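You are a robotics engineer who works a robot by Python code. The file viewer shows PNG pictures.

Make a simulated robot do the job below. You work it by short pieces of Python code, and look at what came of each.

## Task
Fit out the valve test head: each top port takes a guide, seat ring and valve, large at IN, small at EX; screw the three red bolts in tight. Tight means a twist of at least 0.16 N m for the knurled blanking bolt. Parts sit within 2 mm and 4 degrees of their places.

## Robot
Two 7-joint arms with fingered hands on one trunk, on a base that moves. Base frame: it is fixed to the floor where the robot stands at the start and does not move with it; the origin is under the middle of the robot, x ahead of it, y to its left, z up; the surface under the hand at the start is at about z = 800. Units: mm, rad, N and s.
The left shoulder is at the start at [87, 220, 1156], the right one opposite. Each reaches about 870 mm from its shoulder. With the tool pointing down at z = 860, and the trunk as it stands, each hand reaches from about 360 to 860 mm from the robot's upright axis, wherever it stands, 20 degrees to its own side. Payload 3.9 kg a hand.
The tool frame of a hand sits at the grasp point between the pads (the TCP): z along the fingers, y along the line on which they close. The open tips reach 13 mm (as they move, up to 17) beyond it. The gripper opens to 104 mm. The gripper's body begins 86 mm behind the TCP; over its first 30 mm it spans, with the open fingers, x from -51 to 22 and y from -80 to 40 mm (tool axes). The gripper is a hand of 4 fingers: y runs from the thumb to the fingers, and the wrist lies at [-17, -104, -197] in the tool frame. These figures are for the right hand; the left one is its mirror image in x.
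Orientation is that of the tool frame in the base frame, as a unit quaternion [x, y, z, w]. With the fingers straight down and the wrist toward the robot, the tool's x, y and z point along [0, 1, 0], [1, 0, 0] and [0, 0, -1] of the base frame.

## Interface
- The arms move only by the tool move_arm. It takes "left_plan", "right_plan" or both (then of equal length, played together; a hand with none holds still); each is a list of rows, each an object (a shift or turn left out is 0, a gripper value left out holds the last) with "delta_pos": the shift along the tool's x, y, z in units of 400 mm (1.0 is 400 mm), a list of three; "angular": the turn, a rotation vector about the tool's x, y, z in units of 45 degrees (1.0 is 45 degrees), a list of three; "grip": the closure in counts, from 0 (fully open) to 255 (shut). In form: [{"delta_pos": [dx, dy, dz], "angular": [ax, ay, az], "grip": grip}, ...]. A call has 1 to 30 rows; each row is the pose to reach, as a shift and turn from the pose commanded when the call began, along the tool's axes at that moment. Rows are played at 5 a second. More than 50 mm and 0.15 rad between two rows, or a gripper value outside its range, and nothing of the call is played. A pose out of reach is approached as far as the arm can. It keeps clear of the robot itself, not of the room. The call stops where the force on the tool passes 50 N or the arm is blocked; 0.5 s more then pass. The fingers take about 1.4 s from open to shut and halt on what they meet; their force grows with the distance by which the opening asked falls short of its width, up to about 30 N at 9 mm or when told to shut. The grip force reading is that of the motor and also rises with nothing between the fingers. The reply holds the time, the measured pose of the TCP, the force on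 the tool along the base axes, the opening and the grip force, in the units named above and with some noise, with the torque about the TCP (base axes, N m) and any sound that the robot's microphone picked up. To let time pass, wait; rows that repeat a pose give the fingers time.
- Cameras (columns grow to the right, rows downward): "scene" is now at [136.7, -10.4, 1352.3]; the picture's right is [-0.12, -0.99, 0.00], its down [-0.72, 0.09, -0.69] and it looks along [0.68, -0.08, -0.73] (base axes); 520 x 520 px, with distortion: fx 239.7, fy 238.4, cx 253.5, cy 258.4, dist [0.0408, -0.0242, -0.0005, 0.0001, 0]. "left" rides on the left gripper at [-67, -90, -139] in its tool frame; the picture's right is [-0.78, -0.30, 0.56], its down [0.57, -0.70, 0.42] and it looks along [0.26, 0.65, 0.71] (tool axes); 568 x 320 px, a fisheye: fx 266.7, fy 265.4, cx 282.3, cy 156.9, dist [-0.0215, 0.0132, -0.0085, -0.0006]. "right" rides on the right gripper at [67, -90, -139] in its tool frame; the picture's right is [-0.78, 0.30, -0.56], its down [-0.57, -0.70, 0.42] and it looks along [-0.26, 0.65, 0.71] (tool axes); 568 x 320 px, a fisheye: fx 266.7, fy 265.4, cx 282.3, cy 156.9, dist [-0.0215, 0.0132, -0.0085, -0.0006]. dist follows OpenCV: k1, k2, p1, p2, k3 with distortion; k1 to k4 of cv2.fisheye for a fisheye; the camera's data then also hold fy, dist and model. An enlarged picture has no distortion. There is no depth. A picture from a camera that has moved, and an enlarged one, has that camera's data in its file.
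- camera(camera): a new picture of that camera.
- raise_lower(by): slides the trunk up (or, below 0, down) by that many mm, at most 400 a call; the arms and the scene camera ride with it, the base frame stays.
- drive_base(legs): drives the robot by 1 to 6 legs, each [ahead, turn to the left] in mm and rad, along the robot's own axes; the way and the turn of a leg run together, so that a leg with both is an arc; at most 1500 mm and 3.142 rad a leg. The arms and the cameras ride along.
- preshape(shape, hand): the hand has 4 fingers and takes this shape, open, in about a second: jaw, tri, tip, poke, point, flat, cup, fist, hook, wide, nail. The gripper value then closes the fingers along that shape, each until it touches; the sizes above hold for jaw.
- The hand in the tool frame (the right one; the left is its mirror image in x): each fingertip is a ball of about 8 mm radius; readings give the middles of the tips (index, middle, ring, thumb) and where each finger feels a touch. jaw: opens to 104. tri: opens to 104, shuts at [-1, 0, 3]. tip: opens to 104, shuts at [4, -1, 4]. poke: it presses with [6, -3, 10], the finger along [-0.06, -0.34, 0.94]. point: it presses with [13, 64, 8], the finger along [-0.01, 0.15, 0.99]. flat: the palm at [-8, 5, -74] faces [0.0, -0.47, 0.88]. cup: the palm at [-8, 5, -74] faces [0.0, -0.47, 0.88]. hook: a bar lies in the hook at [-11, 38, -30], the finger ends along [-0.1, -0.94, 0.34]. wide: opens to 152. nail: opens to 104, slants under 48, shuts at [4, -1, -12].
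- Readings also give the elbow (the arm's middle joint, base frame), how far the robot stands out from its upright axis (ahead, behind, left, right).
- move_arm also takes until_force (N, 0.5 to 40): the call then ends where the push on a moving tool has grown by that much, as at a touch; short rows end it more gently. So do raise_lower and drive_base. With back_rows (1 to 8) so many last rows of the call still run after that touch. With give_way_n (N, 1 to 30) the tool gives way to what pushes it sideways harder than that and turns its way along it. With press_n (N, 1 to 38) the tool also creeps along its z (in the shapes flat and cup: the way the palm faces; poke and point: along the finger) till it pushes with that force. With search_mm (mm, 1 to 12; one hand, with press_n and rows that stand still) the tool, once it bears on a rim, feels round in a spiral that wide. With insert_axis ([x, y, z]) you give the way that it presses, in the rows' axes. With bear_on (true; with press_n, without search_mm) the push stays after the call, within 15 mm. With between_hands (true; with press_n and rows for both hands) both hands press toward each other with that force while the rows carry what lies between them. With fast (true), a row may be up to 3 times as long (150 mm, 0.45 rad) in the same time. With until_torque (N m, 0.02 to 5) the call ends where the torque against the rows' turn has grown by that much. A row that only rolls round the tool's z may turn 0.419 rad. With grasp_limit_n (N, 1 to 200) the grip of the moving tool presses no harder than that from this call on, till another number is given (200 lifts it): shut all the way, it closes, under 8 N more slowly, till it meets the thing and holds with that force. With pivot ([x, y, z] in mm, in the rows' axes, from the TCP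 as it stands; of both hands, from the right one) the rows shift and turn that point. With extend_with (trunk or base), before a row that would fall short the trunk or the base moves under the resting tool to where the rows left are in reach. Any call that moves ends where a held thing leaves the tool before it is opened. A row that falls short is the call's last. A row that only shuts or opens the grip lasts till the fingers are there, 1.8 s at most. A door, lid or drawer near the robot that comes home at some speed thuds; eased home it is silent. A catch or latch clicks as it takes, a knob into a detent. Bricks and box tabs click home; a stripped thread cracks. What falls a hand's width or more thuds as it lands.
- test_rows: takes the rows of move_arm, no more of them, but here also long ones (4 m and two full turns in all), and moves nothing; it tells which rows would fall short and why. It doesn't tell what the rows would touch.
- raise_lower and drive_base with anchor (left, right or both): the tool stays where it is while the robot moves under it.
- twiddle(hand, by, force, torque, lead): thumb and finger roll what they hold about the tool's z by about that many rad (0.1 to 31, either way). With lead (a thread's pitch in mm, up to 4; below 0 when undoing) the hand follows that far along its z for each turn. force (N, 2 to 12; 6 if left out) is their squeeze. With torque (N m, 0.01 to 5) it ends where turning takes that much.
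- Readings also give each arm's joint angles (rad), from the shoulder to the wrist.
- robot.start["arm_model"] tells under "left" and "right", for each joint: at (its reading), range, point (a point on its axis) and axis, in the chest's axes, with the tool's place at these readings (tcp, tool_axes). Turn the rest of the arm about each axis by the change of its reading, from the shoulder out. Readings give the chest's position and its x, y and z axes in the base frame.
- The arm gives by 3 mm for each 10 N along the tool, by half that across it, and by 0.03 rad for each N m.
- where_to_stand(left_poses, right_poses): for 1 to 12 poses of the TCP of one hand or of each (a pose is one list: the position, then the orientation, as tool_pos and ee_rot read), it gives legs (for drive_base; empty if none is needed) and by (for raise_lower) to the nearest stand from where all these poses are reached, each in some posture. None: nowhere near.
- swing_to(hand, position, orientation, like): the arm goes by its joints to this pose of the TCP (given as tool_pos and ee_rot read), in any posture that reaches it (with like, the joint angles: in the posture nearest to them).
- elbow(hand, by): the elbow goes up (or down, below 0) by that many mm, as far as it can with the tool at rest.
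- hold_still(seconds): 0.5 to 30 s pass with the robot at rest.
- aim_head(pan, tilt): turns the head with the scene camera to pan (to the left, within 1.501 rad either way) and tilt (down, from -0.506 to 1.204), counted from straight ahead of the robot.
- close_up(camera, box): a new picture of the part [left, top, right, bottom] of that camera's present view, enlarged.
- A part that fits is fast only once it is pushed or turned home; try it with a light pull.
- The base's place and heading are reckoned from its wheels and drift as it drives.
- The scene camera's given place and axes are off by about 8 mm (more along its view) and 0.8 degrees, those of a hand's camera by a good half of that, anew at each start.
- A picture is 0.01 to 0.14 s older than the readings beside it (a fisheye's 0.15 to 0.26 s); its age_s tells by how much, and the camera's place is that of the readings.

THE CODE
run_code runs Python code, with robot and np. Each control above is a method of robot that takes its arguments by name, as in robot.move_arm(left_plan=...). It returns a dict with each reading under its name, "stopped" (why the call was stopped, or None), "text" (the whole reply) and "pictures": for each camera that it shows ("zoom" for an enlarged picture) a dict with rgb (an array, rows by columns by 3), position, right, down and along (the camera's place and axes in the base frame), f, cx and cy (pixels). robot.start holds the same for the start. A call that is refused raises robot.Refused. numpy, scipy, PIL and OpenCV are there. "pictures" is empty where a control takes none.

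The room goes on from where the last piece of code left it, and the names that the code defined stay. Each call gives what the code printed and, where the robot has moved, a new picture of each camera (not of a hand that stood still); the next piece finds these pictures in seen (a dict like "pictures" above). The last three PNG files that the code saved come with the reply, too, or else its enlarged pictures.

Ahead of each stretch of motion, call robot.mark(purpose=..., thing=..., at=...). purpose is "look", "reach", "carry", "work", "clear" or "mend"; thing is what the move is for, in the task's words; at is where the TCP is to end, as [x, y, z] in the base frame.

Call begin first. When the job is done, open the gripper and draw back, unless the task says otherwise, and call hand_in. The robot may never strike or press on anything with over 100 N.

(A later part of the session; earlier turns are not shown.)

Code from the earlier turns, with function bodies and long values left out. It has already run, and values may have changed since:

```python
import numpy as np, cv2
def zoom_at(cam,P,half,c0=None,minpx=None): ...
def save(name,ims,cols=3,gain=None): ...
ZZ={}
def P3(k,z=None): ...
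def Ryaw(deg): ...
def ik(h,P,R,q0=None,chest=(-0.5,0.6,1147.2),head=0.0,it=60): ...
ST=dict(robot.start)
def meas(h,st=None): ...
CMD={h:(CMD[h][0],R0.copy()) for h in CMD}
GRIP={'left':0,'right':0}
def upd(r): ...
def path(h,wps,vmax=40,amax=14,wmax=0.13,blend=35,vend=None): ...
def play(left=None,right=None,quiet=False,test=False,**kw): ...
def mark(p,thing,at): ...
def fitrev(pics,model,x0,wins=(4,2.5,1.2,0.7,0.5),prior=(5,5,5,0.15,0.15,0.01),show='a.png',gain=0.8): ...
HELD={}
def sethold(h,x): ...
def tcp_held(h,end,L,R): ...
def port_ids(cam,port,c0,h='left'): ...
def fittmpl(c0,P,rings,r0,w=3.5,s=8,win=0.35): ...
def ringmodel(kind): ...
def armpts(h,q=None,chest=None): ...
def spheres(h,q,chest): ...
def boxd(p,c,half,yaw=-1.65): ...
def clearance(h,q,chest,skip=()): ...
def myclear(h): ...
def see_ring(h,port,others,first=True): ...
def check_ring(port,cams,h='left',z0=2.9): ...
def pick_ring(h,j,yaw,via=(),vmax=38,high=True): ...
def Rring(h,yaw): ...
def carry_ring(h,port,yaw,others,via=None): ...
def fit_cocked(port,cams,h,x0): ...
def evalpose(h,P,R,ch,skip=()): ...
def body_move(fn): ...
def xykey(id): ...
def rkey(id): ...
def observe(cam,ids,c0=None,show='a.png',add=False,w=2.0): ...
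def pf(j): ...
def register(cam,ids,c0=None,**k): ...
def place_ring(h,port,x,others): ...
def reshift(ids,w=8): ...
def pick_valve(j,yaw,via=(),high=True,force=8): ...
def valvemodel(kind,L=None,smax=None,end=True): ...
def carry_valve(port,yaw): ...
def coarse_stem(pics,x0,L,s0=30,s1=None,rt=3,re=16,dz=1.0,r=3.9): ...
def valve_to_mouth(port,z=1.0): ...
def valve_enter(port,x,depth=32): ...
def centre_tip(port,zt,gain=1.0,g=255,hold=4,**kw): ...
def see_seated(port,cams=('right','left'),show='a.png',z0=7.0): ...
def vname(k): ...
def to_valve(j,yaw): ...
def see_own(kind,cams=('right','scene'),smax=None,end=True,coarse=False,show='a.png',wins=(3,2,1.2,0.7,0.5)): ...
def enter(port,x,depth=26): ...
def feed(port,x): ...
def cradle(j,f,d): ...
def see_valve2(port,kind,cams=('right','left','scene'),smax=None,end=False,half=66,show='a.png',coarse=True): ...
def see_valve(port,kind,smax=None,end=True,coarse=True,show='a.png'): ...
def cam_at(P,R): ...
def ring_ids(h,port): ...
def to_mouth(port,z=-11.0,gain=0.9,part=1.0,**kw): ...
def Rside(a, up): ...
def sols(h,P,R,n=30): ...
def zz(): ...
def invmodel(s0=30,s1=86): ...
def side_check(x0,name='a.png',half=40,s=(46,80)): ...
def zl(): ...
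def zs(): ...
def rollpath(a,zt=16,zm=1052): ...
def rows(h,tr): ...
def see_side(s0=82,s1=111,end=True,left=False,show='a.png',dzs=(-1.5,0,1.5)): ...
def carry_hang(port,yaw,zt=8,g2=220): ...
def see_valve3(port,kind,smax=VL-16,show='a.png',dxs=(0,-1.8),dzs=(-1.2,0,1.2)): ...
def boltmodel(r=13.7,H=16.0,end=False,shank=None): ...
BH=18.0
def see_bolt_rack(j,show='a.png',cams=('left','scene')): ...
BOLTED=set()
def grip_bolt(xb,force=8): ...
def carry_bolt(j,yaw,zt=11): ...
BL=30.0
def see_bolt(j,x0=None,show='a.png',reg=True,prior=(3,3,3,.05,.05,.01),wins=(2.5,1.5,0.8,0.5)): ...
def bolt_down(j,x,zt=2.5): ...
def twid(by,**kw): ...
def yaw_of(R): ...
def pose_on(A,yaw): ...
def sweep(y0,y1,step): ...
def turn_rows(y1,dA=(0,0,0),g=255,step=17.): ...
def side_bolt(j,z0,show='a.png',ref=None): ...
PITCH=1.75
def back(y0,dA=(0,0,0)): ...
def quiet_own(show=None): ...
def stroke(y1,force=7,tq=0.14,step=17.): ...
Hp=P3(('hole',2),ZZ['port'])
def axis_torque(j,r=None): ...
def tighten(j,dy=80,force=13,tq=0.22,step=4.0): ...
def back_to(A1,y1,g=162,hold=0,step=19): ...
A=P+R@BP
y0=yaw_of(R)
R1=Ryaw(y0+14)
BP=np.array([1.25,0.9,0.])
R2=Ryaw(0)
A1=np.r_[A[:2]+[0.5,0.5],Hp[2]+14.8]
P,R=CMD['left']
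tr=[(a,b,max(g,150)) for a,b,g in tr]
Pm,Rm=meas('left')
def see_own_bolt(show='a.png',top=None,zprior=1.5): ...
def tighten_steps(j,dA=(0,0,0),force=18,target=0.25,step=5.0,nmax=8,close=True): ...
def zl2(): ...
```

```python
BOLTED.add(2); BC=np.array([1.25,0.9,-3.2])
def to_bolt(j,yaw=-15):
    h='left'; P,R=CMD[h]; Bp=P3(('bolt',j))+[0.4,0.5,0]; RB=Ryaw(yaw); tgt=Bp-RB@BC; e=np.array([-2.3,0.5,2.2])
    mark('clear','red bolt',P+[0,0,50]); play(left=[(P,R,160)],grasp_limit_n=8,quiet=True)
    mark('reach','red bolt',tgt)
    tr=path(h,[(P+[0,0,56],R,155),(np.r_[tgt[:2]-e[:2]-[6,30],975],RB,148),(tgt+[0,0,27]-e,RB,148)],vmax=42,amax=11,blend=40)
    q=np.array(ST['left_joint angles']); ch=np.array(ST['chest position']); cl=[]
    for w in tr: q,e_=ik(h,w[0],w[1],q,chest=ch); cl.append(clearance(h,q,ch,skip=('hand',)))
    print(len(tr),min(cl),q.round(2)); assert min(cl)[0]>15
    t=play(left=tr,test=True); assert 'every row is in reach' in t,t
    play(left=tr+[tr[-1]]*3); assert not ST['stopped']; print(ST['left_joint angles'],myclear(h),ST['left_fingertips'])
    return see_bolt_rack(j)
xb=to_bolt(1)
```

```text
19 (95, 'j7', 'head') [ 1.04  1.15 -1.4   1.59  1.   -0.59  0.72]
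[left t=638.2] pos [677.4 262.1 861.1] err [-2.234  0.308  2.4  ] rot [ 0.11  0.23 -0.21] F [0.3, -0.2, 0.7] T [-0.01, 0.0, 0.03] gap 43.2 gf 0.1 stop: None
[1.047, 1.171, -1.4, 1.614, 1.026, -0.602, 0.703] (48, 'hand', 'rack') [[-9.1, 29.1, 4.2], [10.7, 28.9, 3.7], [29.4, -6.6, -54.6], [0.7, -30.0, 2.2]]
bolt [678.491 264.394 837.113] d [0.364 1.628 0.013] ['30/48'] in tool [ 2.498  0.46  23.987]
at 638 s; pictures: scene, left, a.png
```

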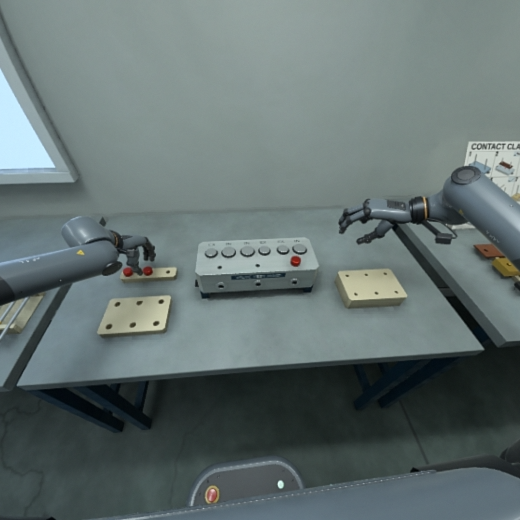

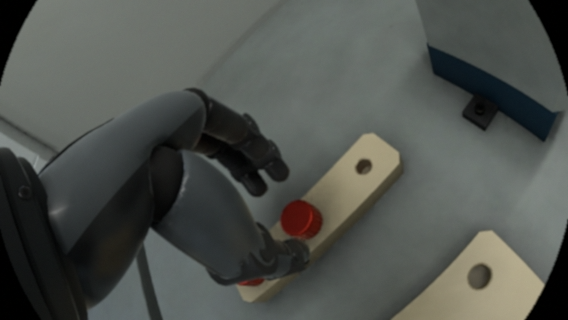

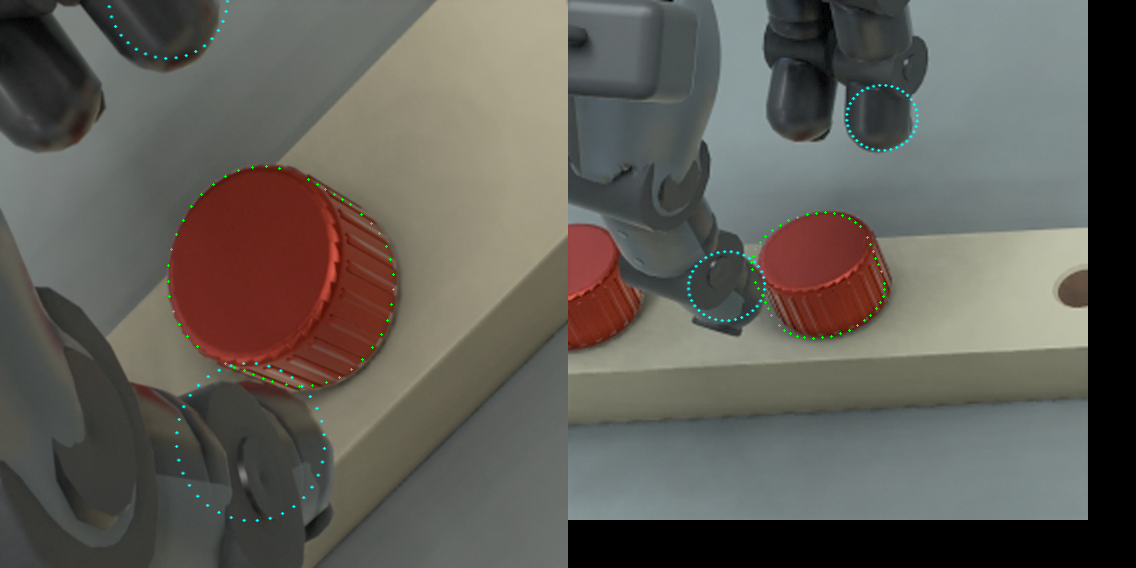

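```python
xb[:2]+=[0,-0.5]
grip_bolt(xb); assert all(ST['left_touch'][i] for i in (0,1,3)) and 19<ST['left_finger_gap']<29
def carry_bolt(j,yaw,zt=14):
    h='left'; Hp=P3(('hole',j),ZZ['port']); P,R=CMD[h]; R1=Ryaw(yaw)
    HELD[h]=dict(top=BC.copy(),ax=np.array([0,0,1.]))
    hov=tcp_held(h,Hp+[0,0,zt],BL,R1)-np.array([-2.2,0.5,3.5])
    mark('carry','red bolt',Hp+[0,0,23])
    u=hov-P; u[2]=0; u/=np.linalg.norm(u)
    pre=[(P+[0,0,z],R,255) for z in (3,9,18)]
    keep=CMD[h]; CMD[h]=(pre[-1][0],R)
    tr=path(h,[(np.r_[P[:2],990],),(hov-u*30+[0,0,26],R1),(hov,R1)],vmax=40,amax=11,blend=34); CMD[h]=keep
    tr=pre+tr; q=np.array(ST['left_joint angles']); ch=np.array(ST['chest position']); cl=[]
    for w in tr[3:]: q,e_=ik(h,w[0],w[1],q,chest=ch); cl.append(clearance(h,q,ch))
    print(len(tr),min(cl),q.round(2))
    t=play(left=tr,test=True); assert 'every row is in reach' in t,t
    r=play(left=tr+[tr[-1]]*4); print(ST['left_fingertips'],r.get('left_touch')); assert not r['stopped']
carry_bolt(1,24)
x=see_bolt(1,reg='own')
```

```text
[left t=640.0] pos [677.6 263.2 831.6] err [-1.963  0.835  0.087] rot [ 0.11  0.23 -0.21] F [1.2, 0.4, -0.7] T [0.02, -0.02, -0.01] gap 37.4 gf 0.1 stop: None
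off [-0.349 -0.219 -2.313] [[-8.4, 27.0, 4.1], [11.5, 27.3, 3.7], [29.4, -6.6, -54.6], [0.7, -27.8, 3.1]]
[left t=642.0] pos [678.2 264.  833. ] err [-1.212  1.775  0.1  ] rot [ 0.11  0.23 -0.21] F [-0.8, 0.3, 0.7] T [0.04, 0.0, -0.01] gap 19.1 gf 5.3 stop: None
in tool [-0.027  0.309 -4.113] [[-8.8, 20.5, 3.2], [10.5, 16.0, 4.4], [29.2, -6.5, -62.1], [0.0, -18.6, 3.5]] [[-6.0, 15.0, 4.2], [7.4, 12.4, 4.4], None, [-1.4, -12.0, 3.3]]
20 (48, 'hand', 'rack') [ 1.41  0.41 -1.43  1.64  0.84 -1.65  1.95]
[left t=646.9] pos [581.1 -75.  961.7] err [-5.996  1.856  4.247] rot [-0.25  0.03 -0.43] F [0.0, 0.7, -0.7] T [0.03, 0.01, 0.0] gap 20.5 gf 5.3 stop: None
[[-8.9, 19.4, 3.1], [10.5, 16.0, 4.4], [29.6, -4.0, -63.9], [0.0, -18.6, 3.5]] [[-6.8, 15.4, 3.4], [8.3, 12.4, 4.3], None, [0.2, -11.2, 3.1]]
 bolt top-hole [-0.868 -0.727 45.598] slope [-0.     0.026] ['22/48', '34/48'] tip-hole [-0.874  0.056 15.608] in tool [-1.844  2.728 -4.051]
at 647 s; pictures: scene, left, a.png
```

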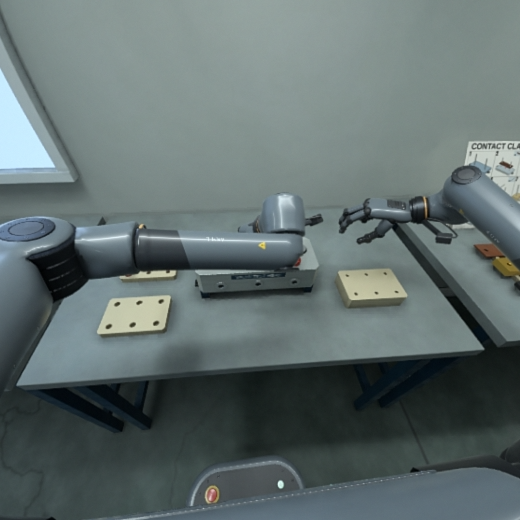

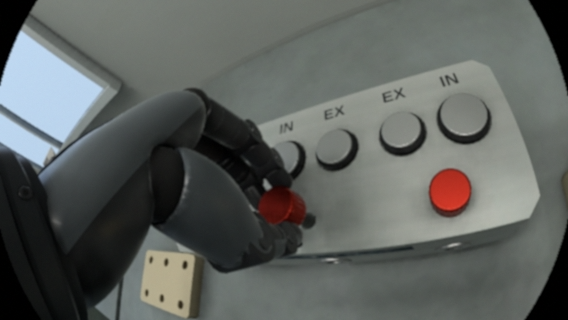

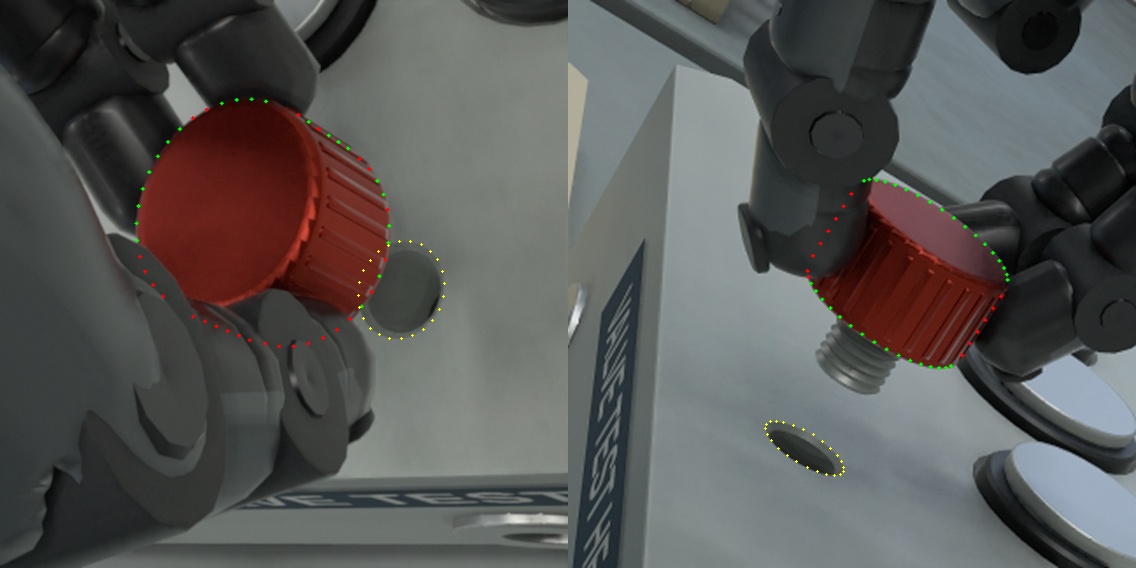

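```python
sethold('left',x); bolt_down(1,x,zt=3.0)
x=see_bolt(1,reg='own')
```

```text
held {'top': array([-1.844,  2.728, -4.051]), 'ax': array([0.024, 0.01 , 1.   ])}
[left t=648.6] pos [582.9 -75.5 947.4] err [-4.851  1.398  2.555] rot [-0.19  0.12 -0.43] F [-0.3, -0.8, -0.5] T [-0.01, 0.0, 0.0] gap 21.3 gf 5.6 stop: None
left no features
right no features
 bolt top-hole [ 2.643  0.357 31.315] slope [-0.009  0.022] ['21/48', '18/48'] tip-hole [2.369 1.011 1.323] in tool [-1.093  4.935 -4.068]
at 649 s; pictures: scene, left, a.png
```

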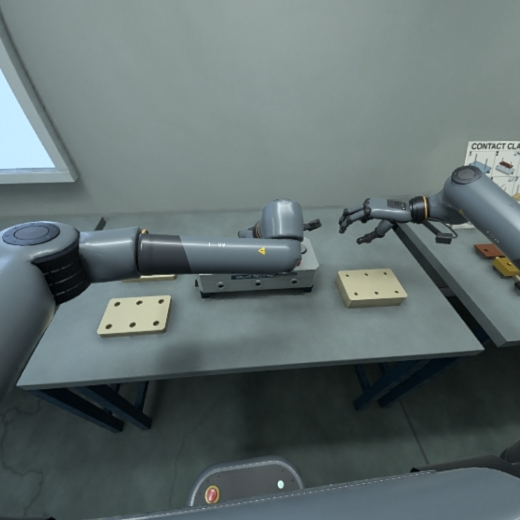

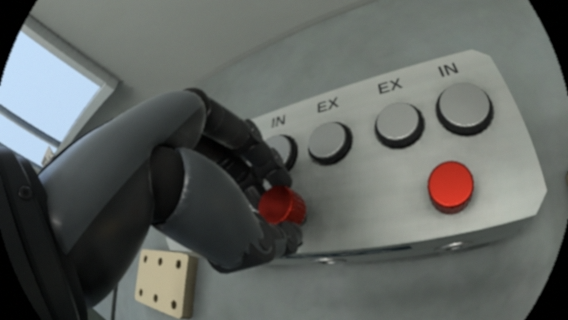

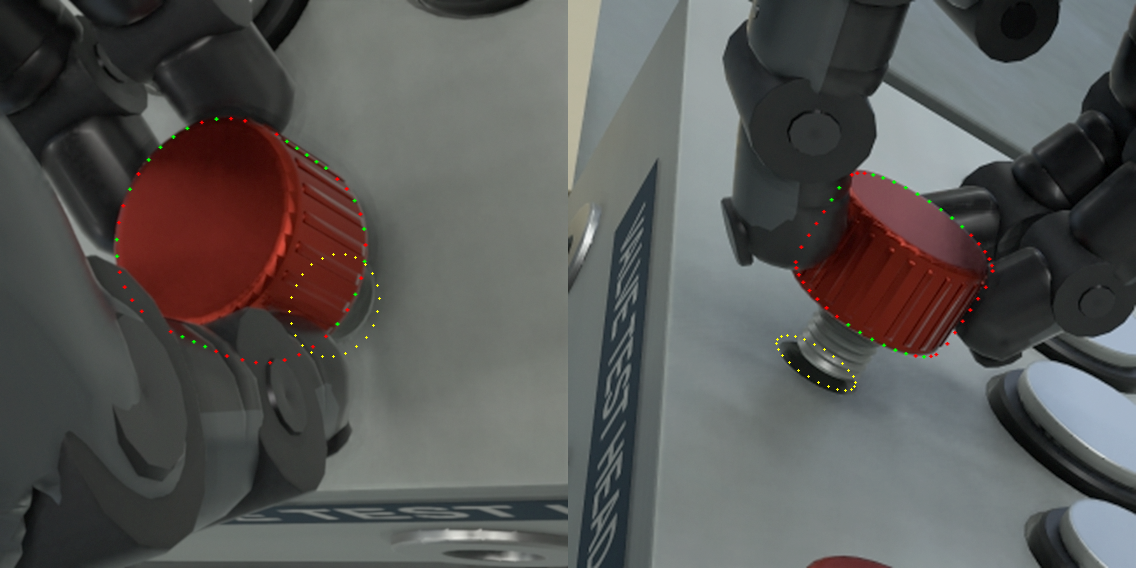

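```python
P,R=CMD['left']; z0=meas('left')[0][2]; c=np.array([-1.2,-0.6,0])
tr=[(P+c,R,255)]+[(P+c+[0,0,-z],R,255) for z in np.arange(0.6,10,1.2)]
r=play(left=tr,until_force=3); print('down',z0-meas('left')[0][2],ST['left_fingertips'],ST.get('left_touch'))
x=see_bolt(1,reg=False); zt=side_bolt(1,27,show='b.png')
```

```text
[left t=650.8] pos [582.7 -74.8 941.6] err [0. 0. 0.] rot [0. 0. 0.] F [0.6, 1.2, 1.1] T [0.0, 0.0, -0.02] gap 20.7 gf 7.8 stop: stopped in row 8 (left hand): the force on the tool changed by as much as was asked; the commanded pose now lies on the row's line, as far along as the tool got
down 5.7999999999999545 [[-8.9, 19.4, 3.1], [10.5, 16.0, 4.4], [29.6, -4.0, -63.9], [0.4, -17.2, 2.7]] [[-6.4, 14.9, 3.8], [7.9, 12.0, 4.0], None, [-1.4, -11.0, 3.9]]
 bolt top-hole [ 1.801  1.488 26.198] slope [-0.022  0.042] ['20/48', '35/48'] tip-hole [ 1.13   2.732 -3.769] in tool [-0.414  4.511 -4.765]
 side: refs [[0.47, -0.27], [0.76, -0.5]] lateral -0.14 top above block 27.47 n 30
at 651 s; pictures: scene, left, a.png, b.png
```

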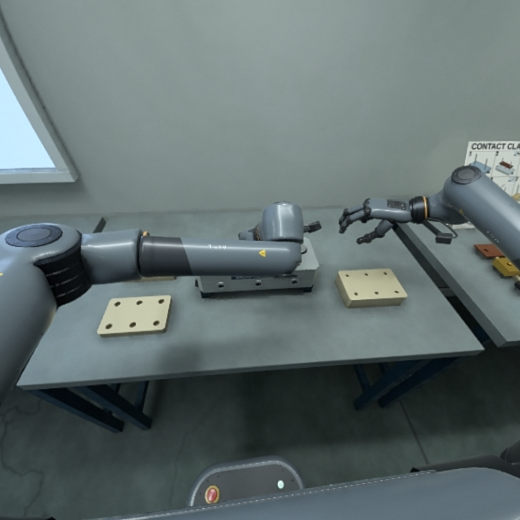

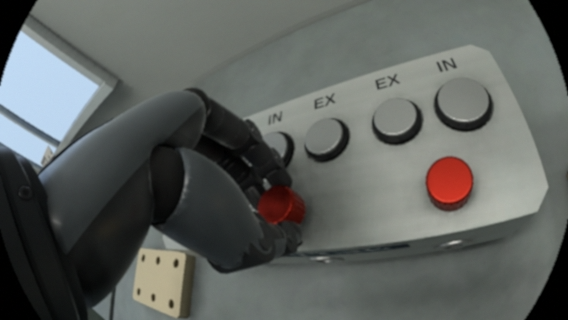

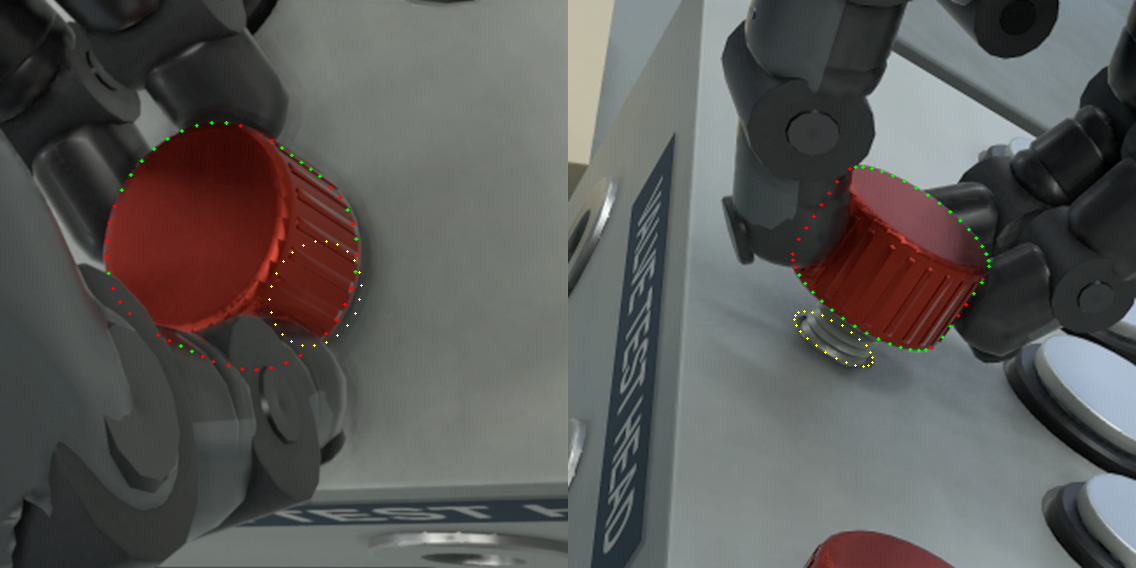

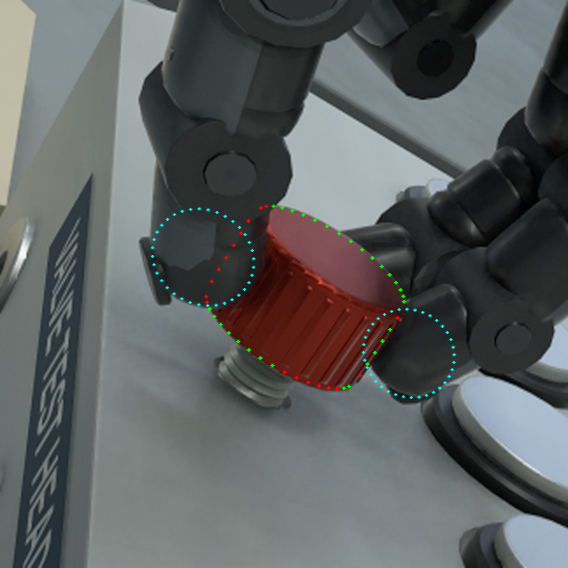

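```python
CMD['left']=(meas('left')[0],Ryaw(24)); mark('work','red bolt',meas('left')[0]+[0,0,-8])
t,sc=see_own_bolt(show=None,top=np.array([0,2,-3.5]))
BP0=np.array([1.25,0.9,0.]); BP=np.r_[np.clip(0.5*(t[:2]+[-0.4,1.5]),-2,3),0]; print('pivot',BP)
tr=turn_rows(-115,(0,0,-PITCH*139/360-0.4),step=8.4); print(len(tr),play(left=tr,test=True).split('\n')[0])
r=play(left=tr,until_torque=0.12); print(ST['left_touch'],ST['left_joint angles'])
t,sc=see_own_bolt(show='b.png',top=np.array([0,2,-3.5])); zt=side_bolt(1,26.5)
```

```text
own: top in tool [ 0.054  4.394 -5.038] n 27 top above block 26.470734012460753
pivot [-0.173  2.947  0.   ]
18 every row is in reach
[left t=655.0] pos [587.4 -74.8 940.5] err [ 0.535 -3.639 -0.024] rot [-0.53  0.24 -0.54] F [2.3, -3.4, -2.3] T [0.01, -0.03, 0.04] gap 20.8 gf 8.5 stop: None
[[-6.2, 15.4, 2.5], [6.6, 12.3, 4.0], None, [-1.3, -10.8, 2.8]] [1.384, 0.454, -1.187, 1.154, 2.023, -1.271, -1.161]
 own: top in tool [-4.419  1.357 -4.088] n 27 top above block 24.44783129783434
 side: refs [[1.44, 0.6], [1.55, 0.29]] lateral -0.88 top above block 24.56 n 7
at 655 s; pictures: scene, left, b.png, a.png
```

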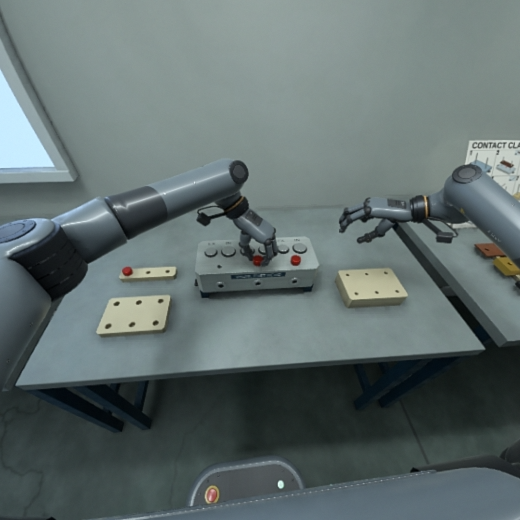

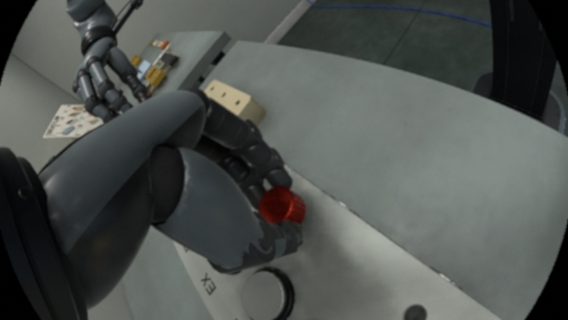

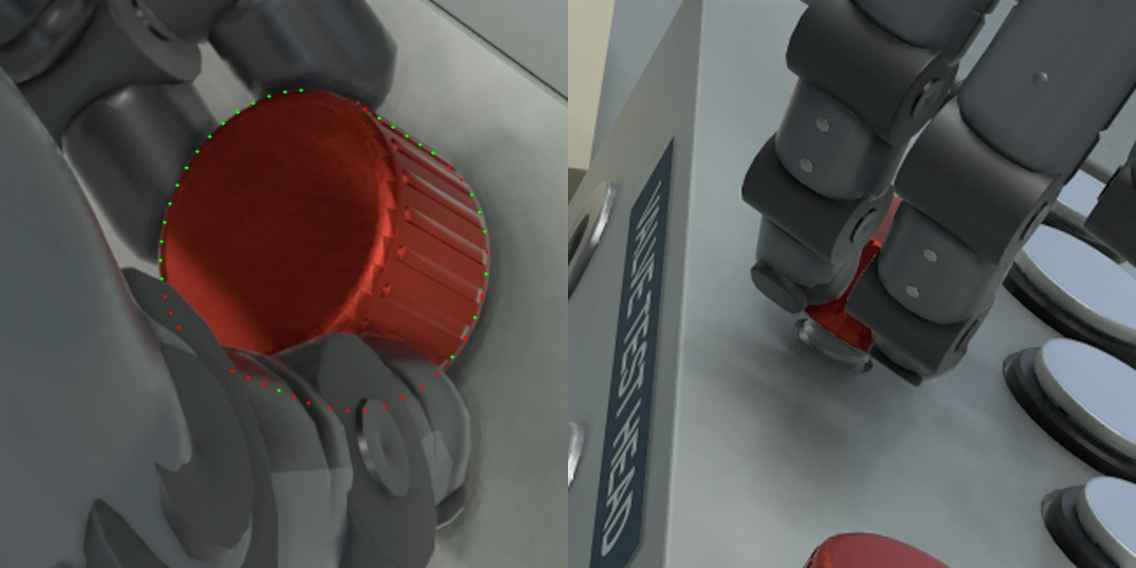

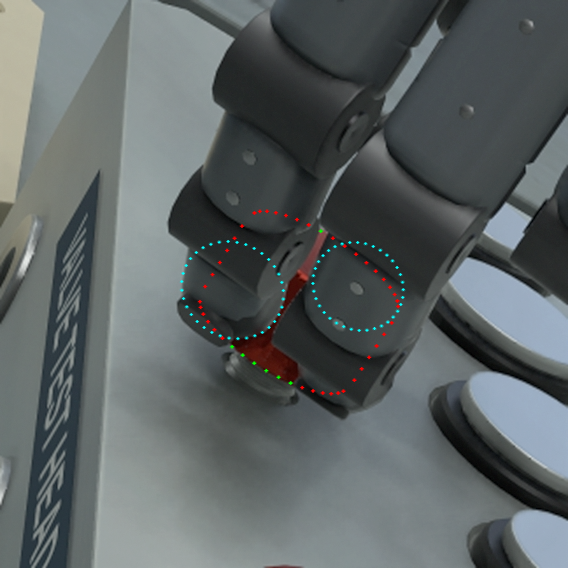

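```python
BPold=BP.copy(); BP=BP0.copy(); TT=np.array([1.0,2.0,-2.2]); YS,YE=24,-115
P,R=CMD['left']
Aold=P+R@BPold                                  # pivot used in the first stroke
Ps=Aold-Ryaw(YS)@BPold; AS=Ps+Ryaw(YS)@(BP+(np.array([0.05,4.4,-5.0])-TT)*[0.8,0.8,0.7])
AE=P+R@(BP+(t-TT)*[0.7,0.7,0.7]); print(AS-P3(('hole',1),ZZ['port']),AE-P3(('hole',1),ZZ['port']))
def sweep_rows(A0,A1,y0,y1,g,step):
    return [(A0+(A1-A0)*s-Ryaw(y0+(y1-y0)*s)@BP,Ryaw(y0+(y1-y0)*s),g) for s in sweep(y0,y1,step)]
def go_back():
    P,R=CMD['left']; A=P+R@BP; y0=yaw_of(R)
    play(left=[(P,R,164)]+sweep_rows(A,AS,y0,YS,164,19),quiet=True); assert not ST['stopped']
def go_turn(force=8,step=17.,tq=0.13):
    global AS,AE
    P,R=CMD['left']; play(left=[(P,R,255)]*2,grasp_limit_n=force,quiet=True); g0=(ST['left_finger_gap'],ST['left_finger_force']); assert 17<g0[0]<29,g0
    t,sc=quiet_own(); assert sc>=16 and np.abs(t-TT).max()<7,(t,sc)
    lead=np.array([0,0,-PITCH*(YS-YE)/360]); A0=P+R@BP; AE=AE+lead
    AE[2]=AE[2]+0.1*(R@(t-TT))[2]; AS=AS+lead+R@(t-TT)*[0.35,0.35,0.25]
    r=play(left=sweep_rows(A0,AE,YS,YE,255,step),until_torque=tq,quiet=True); ya=yaw_of(meas('left')[1]); t2,sc2=quiet_own()
    if sc2>=16 and not r['stopped']: AE=AE+CMD['left'][1]@(t2-TT)*[0.35,0.35,0.25]
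    print(f" t={ST['clock']} turned {YS-ya:.0f} grip {g0} start {(t-TT).round(1)} end {(t2-TT).round(1)} F",ST['left_ft_force'],'Tz',ST['left_wrist_torque'][2],'q',np.round(ST['left_joint angles'],2),r['stopped'])
    return YS-ya,r['stopped']
TURNED=139
go_back(); zt=side_bolt(1,26.3,show='b.png')
a,s=go_turn(); TURNED+=a
if not s:
    go_back(); zt=side_bolt(1,zt-0.6); t,sc=see_own_bolt(show='c.png')
```

```text
[-0.133  1.643 22.331] [-0.84   4.354 21.693]
 side: refs [[0.38, 0.38]] lateral -0.08 top above block 25.82 n 44
 t=662.2 turned 140 grip (21.9, 5.7) start [-0.4 -1.2 -1.5] end [-2.3 -0.4  0.7] F [4.2, -5.0, 0.2] Tz 0.03 q [ 1.4   0.48 -1.22  1.18  2.05 -1.24 -1.17] None
 side: refs [[0.56, 0.72]] lateral 0.09 top above block 24.37 n 43
 own: top in tool [ 0.629  2.678 -0.607] n 31 top above block 23.15295254704415
at 667 s; pictures: scene, left, b.png, a.png, c.png
```

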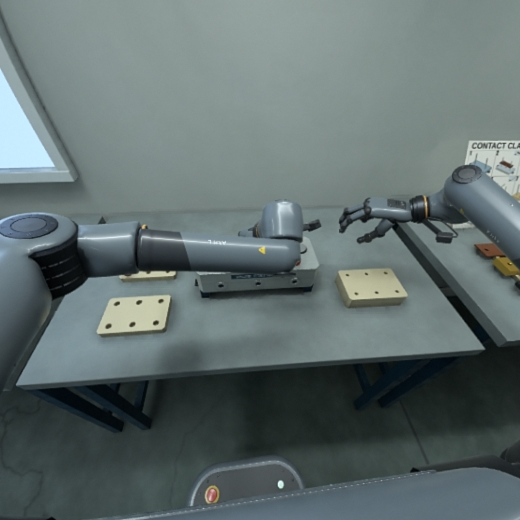

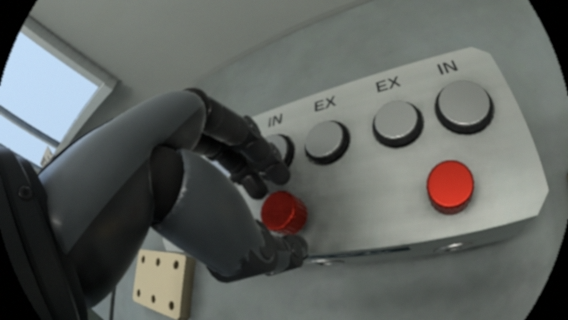

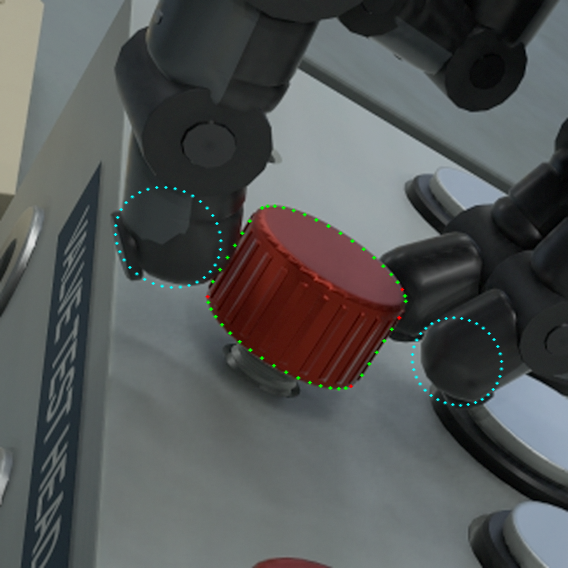

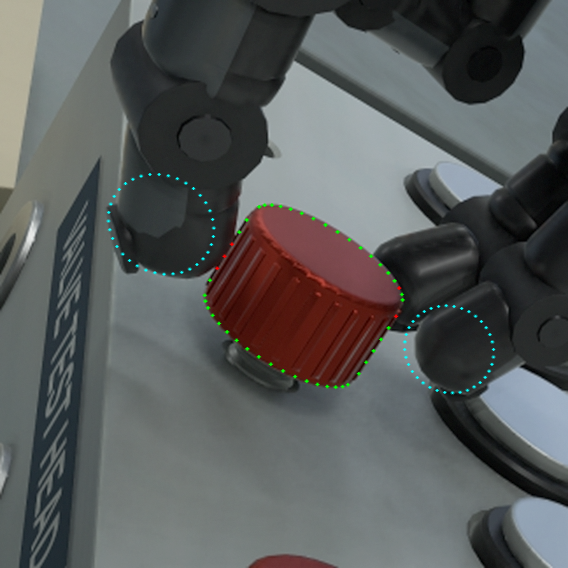

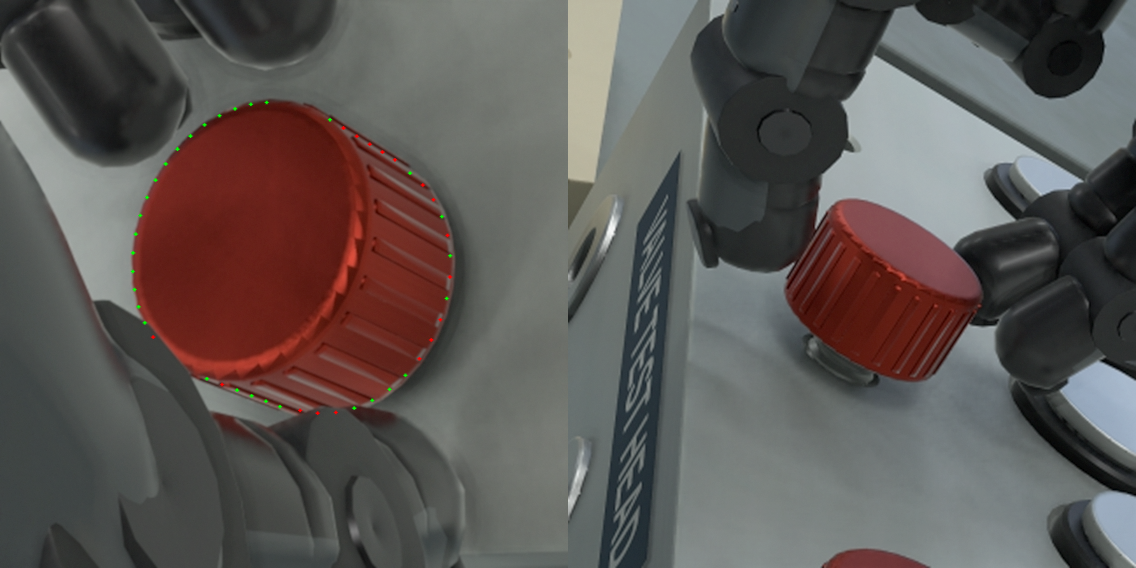

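```python
def go_turn(force=8,step=17.,tq=0.13):
    global AS,AE
    P,R=CMD['left']; play(left=[(P,R,255)]*2,grasp_limit_n=force,quiet=True); g0=(ST['left_finger_gap'],ST['left_finger_force']); assert 17<g0[0]<29,g0
    t,sc=quiet_own(); assert sc>=16 and np.abs(t-TT).max()<7,(t,sc)
    lead=np.array([0,0,-PITCH*(YS-YE)/360]); A0=P+R@BP; AE=AE+lead
    dz=(R@(t-TT))[2]*0.2; AE[2]+=dz; AS=AS+lead+R@(t-TT)*[0.35,0.35,0]+[0,0,dz]
    r=play(left=sweep_rows(A0,AE,YS,YE,255,step),until_torque=tq,quiet=True); ya=yaw_of(meas('left')[1]); t2,sc2=quiet_own(); F=np.array(ST['left_ft_force'])
    if not r['stopped']: AE=AE+F*[0.3,0.3,0.1]
    print(f" t={ST['clock']} turned {YS-ya:.0f} grip {g0} start {(t-TT).round(1)} end {(t2-TT).round(1)} F",F,'Tz',ST['left_wrist_torque'][2],'q',np.round(ST['left_joint angles'],1),r['stopped'])
    return YS-ya,r['stopped']
AE=AE+[1.8,-1.8,0]
for k in range(6):
    a,s=go_turn(); TURNED+=a
    if s: break
    go_back()
zt=side_bolt(1,21); t,sc=see_own_bolt(show='c.png'); print(TURNED,AS-P3(('hole',1),ZZ['port']),AE-P3(('hole',1),ZZ['port']))
```

```text
t=671.7 turned 139 grip (20.2, 6.4) start [-0.7 -0.7 -1. ] end [ 0.2 -0.   0.4] F [-1.1 -2.8 -0.6] Tz 0.02 q [ 1.4  0.5 -1.2  1.2  2.  -1.2 -1.2] None
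 t=679.2 turned 139 grip (21.5, 6.8) start [0.8 0.2 3.6] end [0.4 0.4 2.2] F [ 3.1 -1.2  2.8] Tz 0.05 q [ 1.4  0.5 -1.2  1.2  2.  -1.3 -1.1] None
 t=687.1 turned 139 grip (19.1, 7.9) start [-0.7  0.1  0.2] end [ 0.3 -1.   1.2] F [-0.9  2.6  0.2] Tz 0.03 q [ 1.4  0.5 -1.2  1.2  2.  -1.3 -1.2] None
 t=694.5 turned 139 grip (19.9, 5.7) start [ 0.9  0.4 -2.4] end [-0.8 -1.6 -1.7] F [ 2.  -2.8 -0.5] Tz -0.03 q [ 1.4  0.5 -1.2  1.2  2.  -1.2 -1.2] None
 t=702.5 turned 139 grip (20.1, 6.0) start [-0.6  0.8 -0.1] end [-0.6  0.2 -0.7] F [-1.9 -1.7 -0.2] Tz 0.04 q [ 1.4  0.4 -1.2  1.2  2.  -1.3 -1.2] None
 t=710.8 turned 139 grip (18.5, 8.1) start [ 0.6 -0.7 -1.7] end [-2.3  0.5  0.8] F [-1.7 -0.7  0.2] Tz 0.05 q [ 1.4  0.4 -1.2  1.2  2.  -1.3 -1.2] None
 side: refs [[0.46, 0.92]] lateral -0.17 top above block 21.15 n 46
 own: top in tool [ 3.167  2.914 -1.389] n 31 top above block 19.417146074844254
1114.2219654655632 [-0.478  1.43  18.274] [ 0.147  1.028 17.409]
at 714 s; pictures: scene, left, a.png, c.png
```

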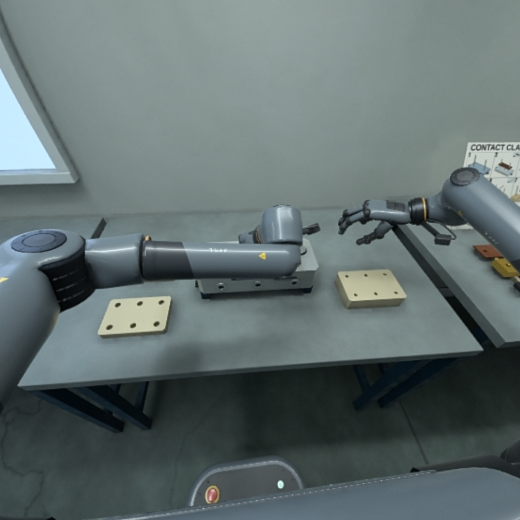

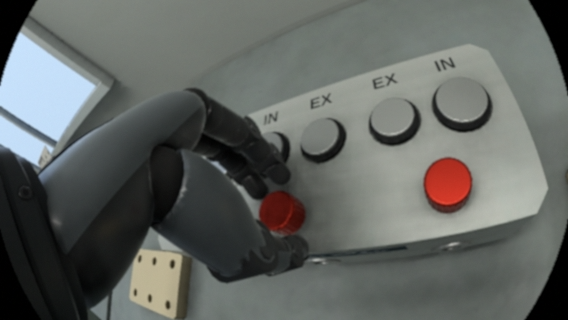

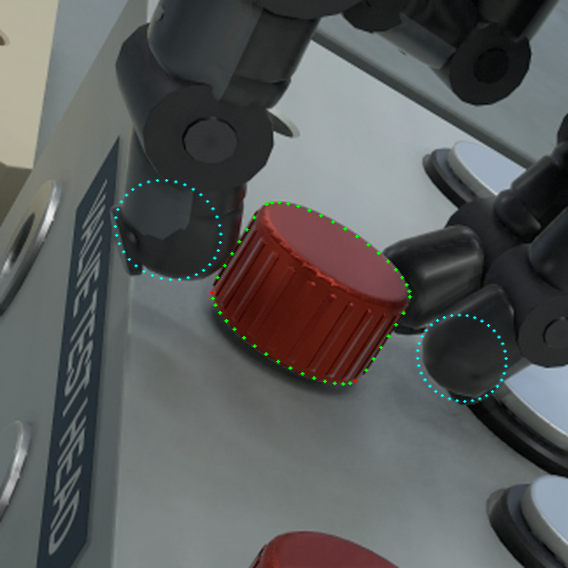

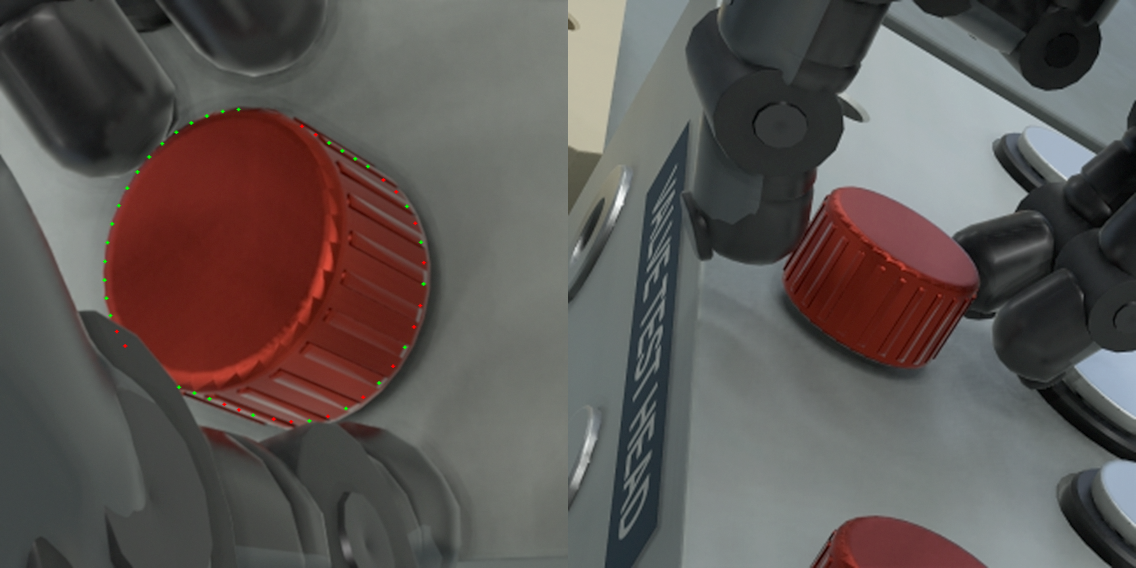

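```python
import inspect
print(AS,AE,YS,YE,BP,TT,TURNED,GRIP,meas('left')[0],yaw_of(meas('left')[1]))
```

```text
[584.732 -73.418 938.426] [585.357 -73.82  937.562] 24 -115 [1.25 0.9  0.  ] [ 1.   2.  -2.2] 1114.2219654655632 {'left': 164, 'right': 150.0} [584.4 -75.9 938.2] 23.6685518892287
at 714 s; pictures: none, as the robot has not moved
```

```python
print(P3(('hole',1),ZZ['port']))
```

```text
[585.21  -74.848 920.153]
at 714 s; pictures: none, as the robot has not moved
```

```python
Hp=P3(('hole',1),ZZ['port'])
mark('work','red bolt',Hp+[0,0,18])
for k in range(2):
    a,s=go_turn(force=8,step=17,tq=0.13); TURNED+=a
    if s: break
    go_back()
print(TURNED,AS-Hp,AE-Hp)
z=side_bolt(1,19.8)
```

```text
t=718.4 turned 139 grip (19.8, 7.7) start [-1.8 -2.6 -0.5] end [-0.2 -3.7  0.8] F [ 2.7 -2.4  1. ] Tz 0.01 q [ 1.4  0.5 -1.2  1.2  2.  -1.2 -1.2] None
 t=726.3 turned 139 grip (19.7, 8.3) start [0.2 0.5 1.7] end [-1.5 -3.1  0.1] F [-1.5  2.2  2.4] Tz 0.01 q [ 1.4  0.4 -1.2  1.2  2.  -1.3 -1.2] None
1393.0324677913027 [-0.935  0.622 16.688] [ 0.507  0.968 16.164]
 side: refs [[0.05, -0.02]] lateral -0.14 top above block 19.83 n 45
at 730 s; pictures: scene, a.png
```

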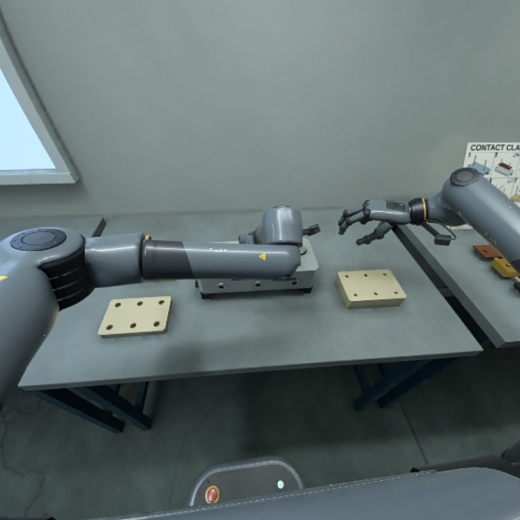

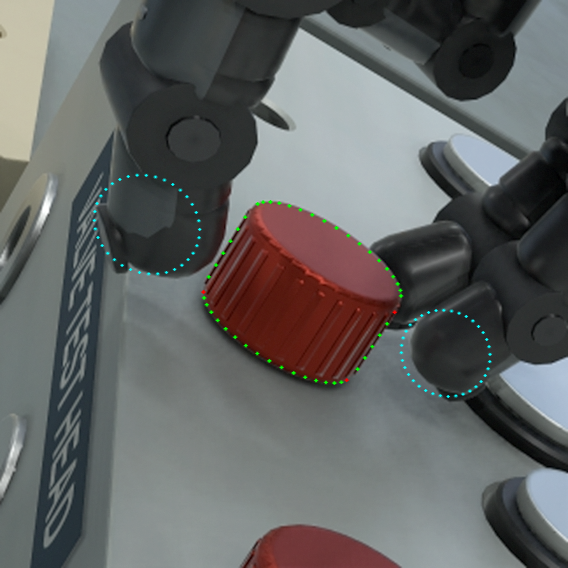

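```python
a,s=go_turn(force=8,step=11,tq=0.13); TURNED+=a
if not s:
    go_back()
print(TURNED,AS-Hp,AE-Hp,ST['text'][-300:])
z=side_bolt(1,19.2)
```

```text
t=734.4 turned 139 grip (20.0, 7.8) start [-1.7 -2.5  0.2] end [-2.8 -2.2  0.8] F [ 2.5 -1.4  0.3] Tz 0.16 q [ 1.4  0.4 -1.2  1.2  2.  -1.3 -1.2] None
1532.1020129317913 [-1.478 -0.272 15.982] [ 1.257  0.548 15.487] of: [2.967, -1.396]
trunk travel left (down, up): [-655.0, 285.0]
robot x, y, heading: [8.3, -1.1, -0.002]
stands out: [649.0, 235.0, 305.0, 559.0]
chest position: [6.1, -1.8, 1201.4]
chest axes: [[1.0, -0.0009, -0.0004], [0.0009, 1.0, 0.0001], [0.0004, -0.0001, 1.0]]
head pan, tilt: [-0.119, 0.815]
 side: refs [] lateral 1.04 top above block 20.91 n 45
at 738 s; pictures: scene, a.png
```

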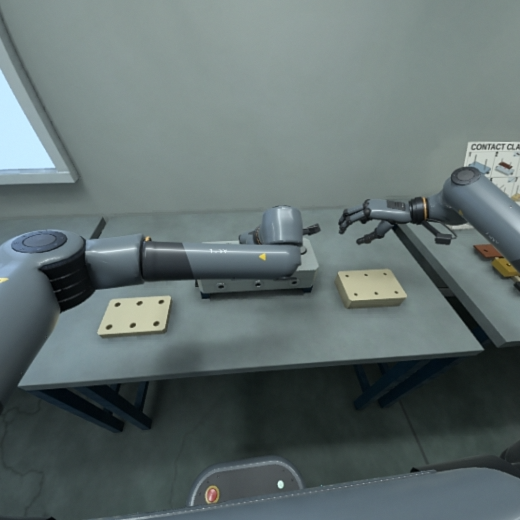

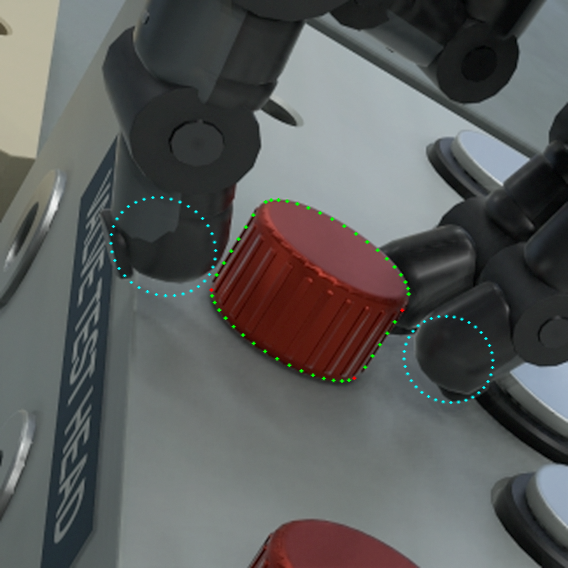

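```python
t,sc=see_own_bolt(); Pm,Rm=meas('left'); print('pivot meas',Pm+Rm@BP-Hp,'cmd',CMD['left'][0]+CMD['left'][1]@BP-Hp,'world off',Rm@(t-TT))
```

```text
own: top in tool [ 2.045  2.18  -3.621] n 34 top above block 19.15848901550271
pivot meas [-0.085  0.354 15.54 ] cmd [-1.478 -0.272 15.982] world off [-0.261  1.038  1.414]
at 738 s; pictures: a.png
```

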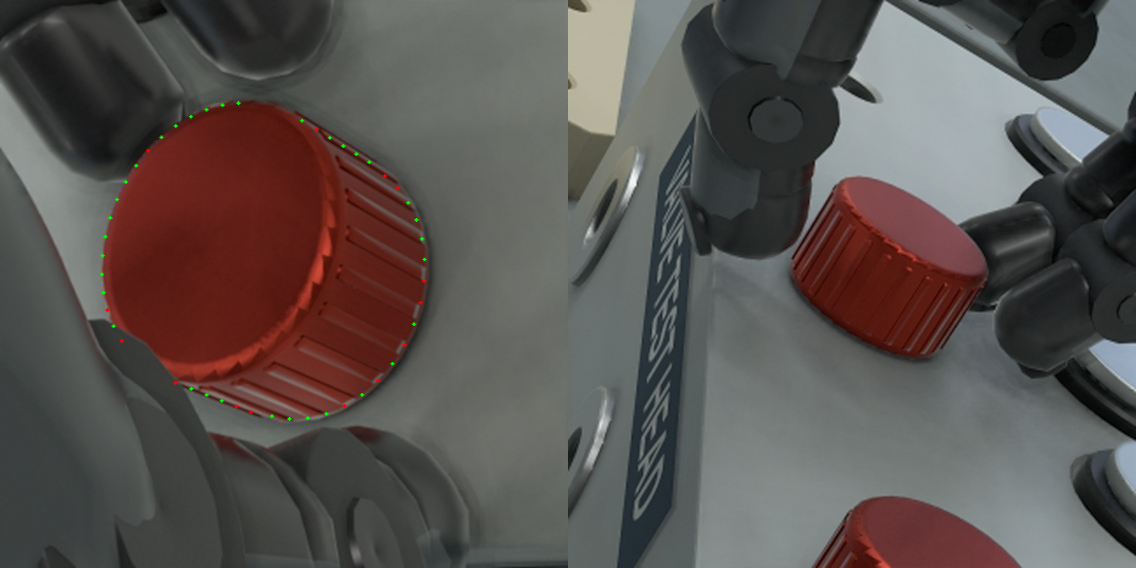

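```python
mark('work','red bolt',Hp+[0,0,16])
out=tighten_steps(1,dA=(0,0,0),force=18,target=0.25,step=5,nmax=7)
```

```text
grip 18.6 12.7 F [1.1, 1.1, -0.2] T [0.02, -0.02, -0.01] [[-5.1, 13.3, 4.1], [8.3, 12.8, 4.2], [0.2, -12.0, 3.1]]
 740.4 turned 5.2 F [1.4, 2.9, -0.2] Tz 0.09 axis 0.085 pivot [-2.3 -0.3 15.3] gap 19.3 17.6 None []
 741.1 turned 9.9 F [1.1, 2.7, 0.8] Tz 0.22 axis 0.213 pivot [-2.6  0.2 15.1] gap 19.3 18.0 None []
 741.7 turned 15.0 F [3.0, 4.6, 0.7] Tz 0.28 axis 0.269 pivot [-2.4  0.1 15. ] gap 18.8 18.3 None []
 742.3 turned 19.5 F [2.1, 4.9, 0.3] Tz 0.26 axis 0.255 pivot [-0.6  0.5 16.4] gap 18.3 18.2 None []
at 742 s; pictures: scene, left, a.png
```

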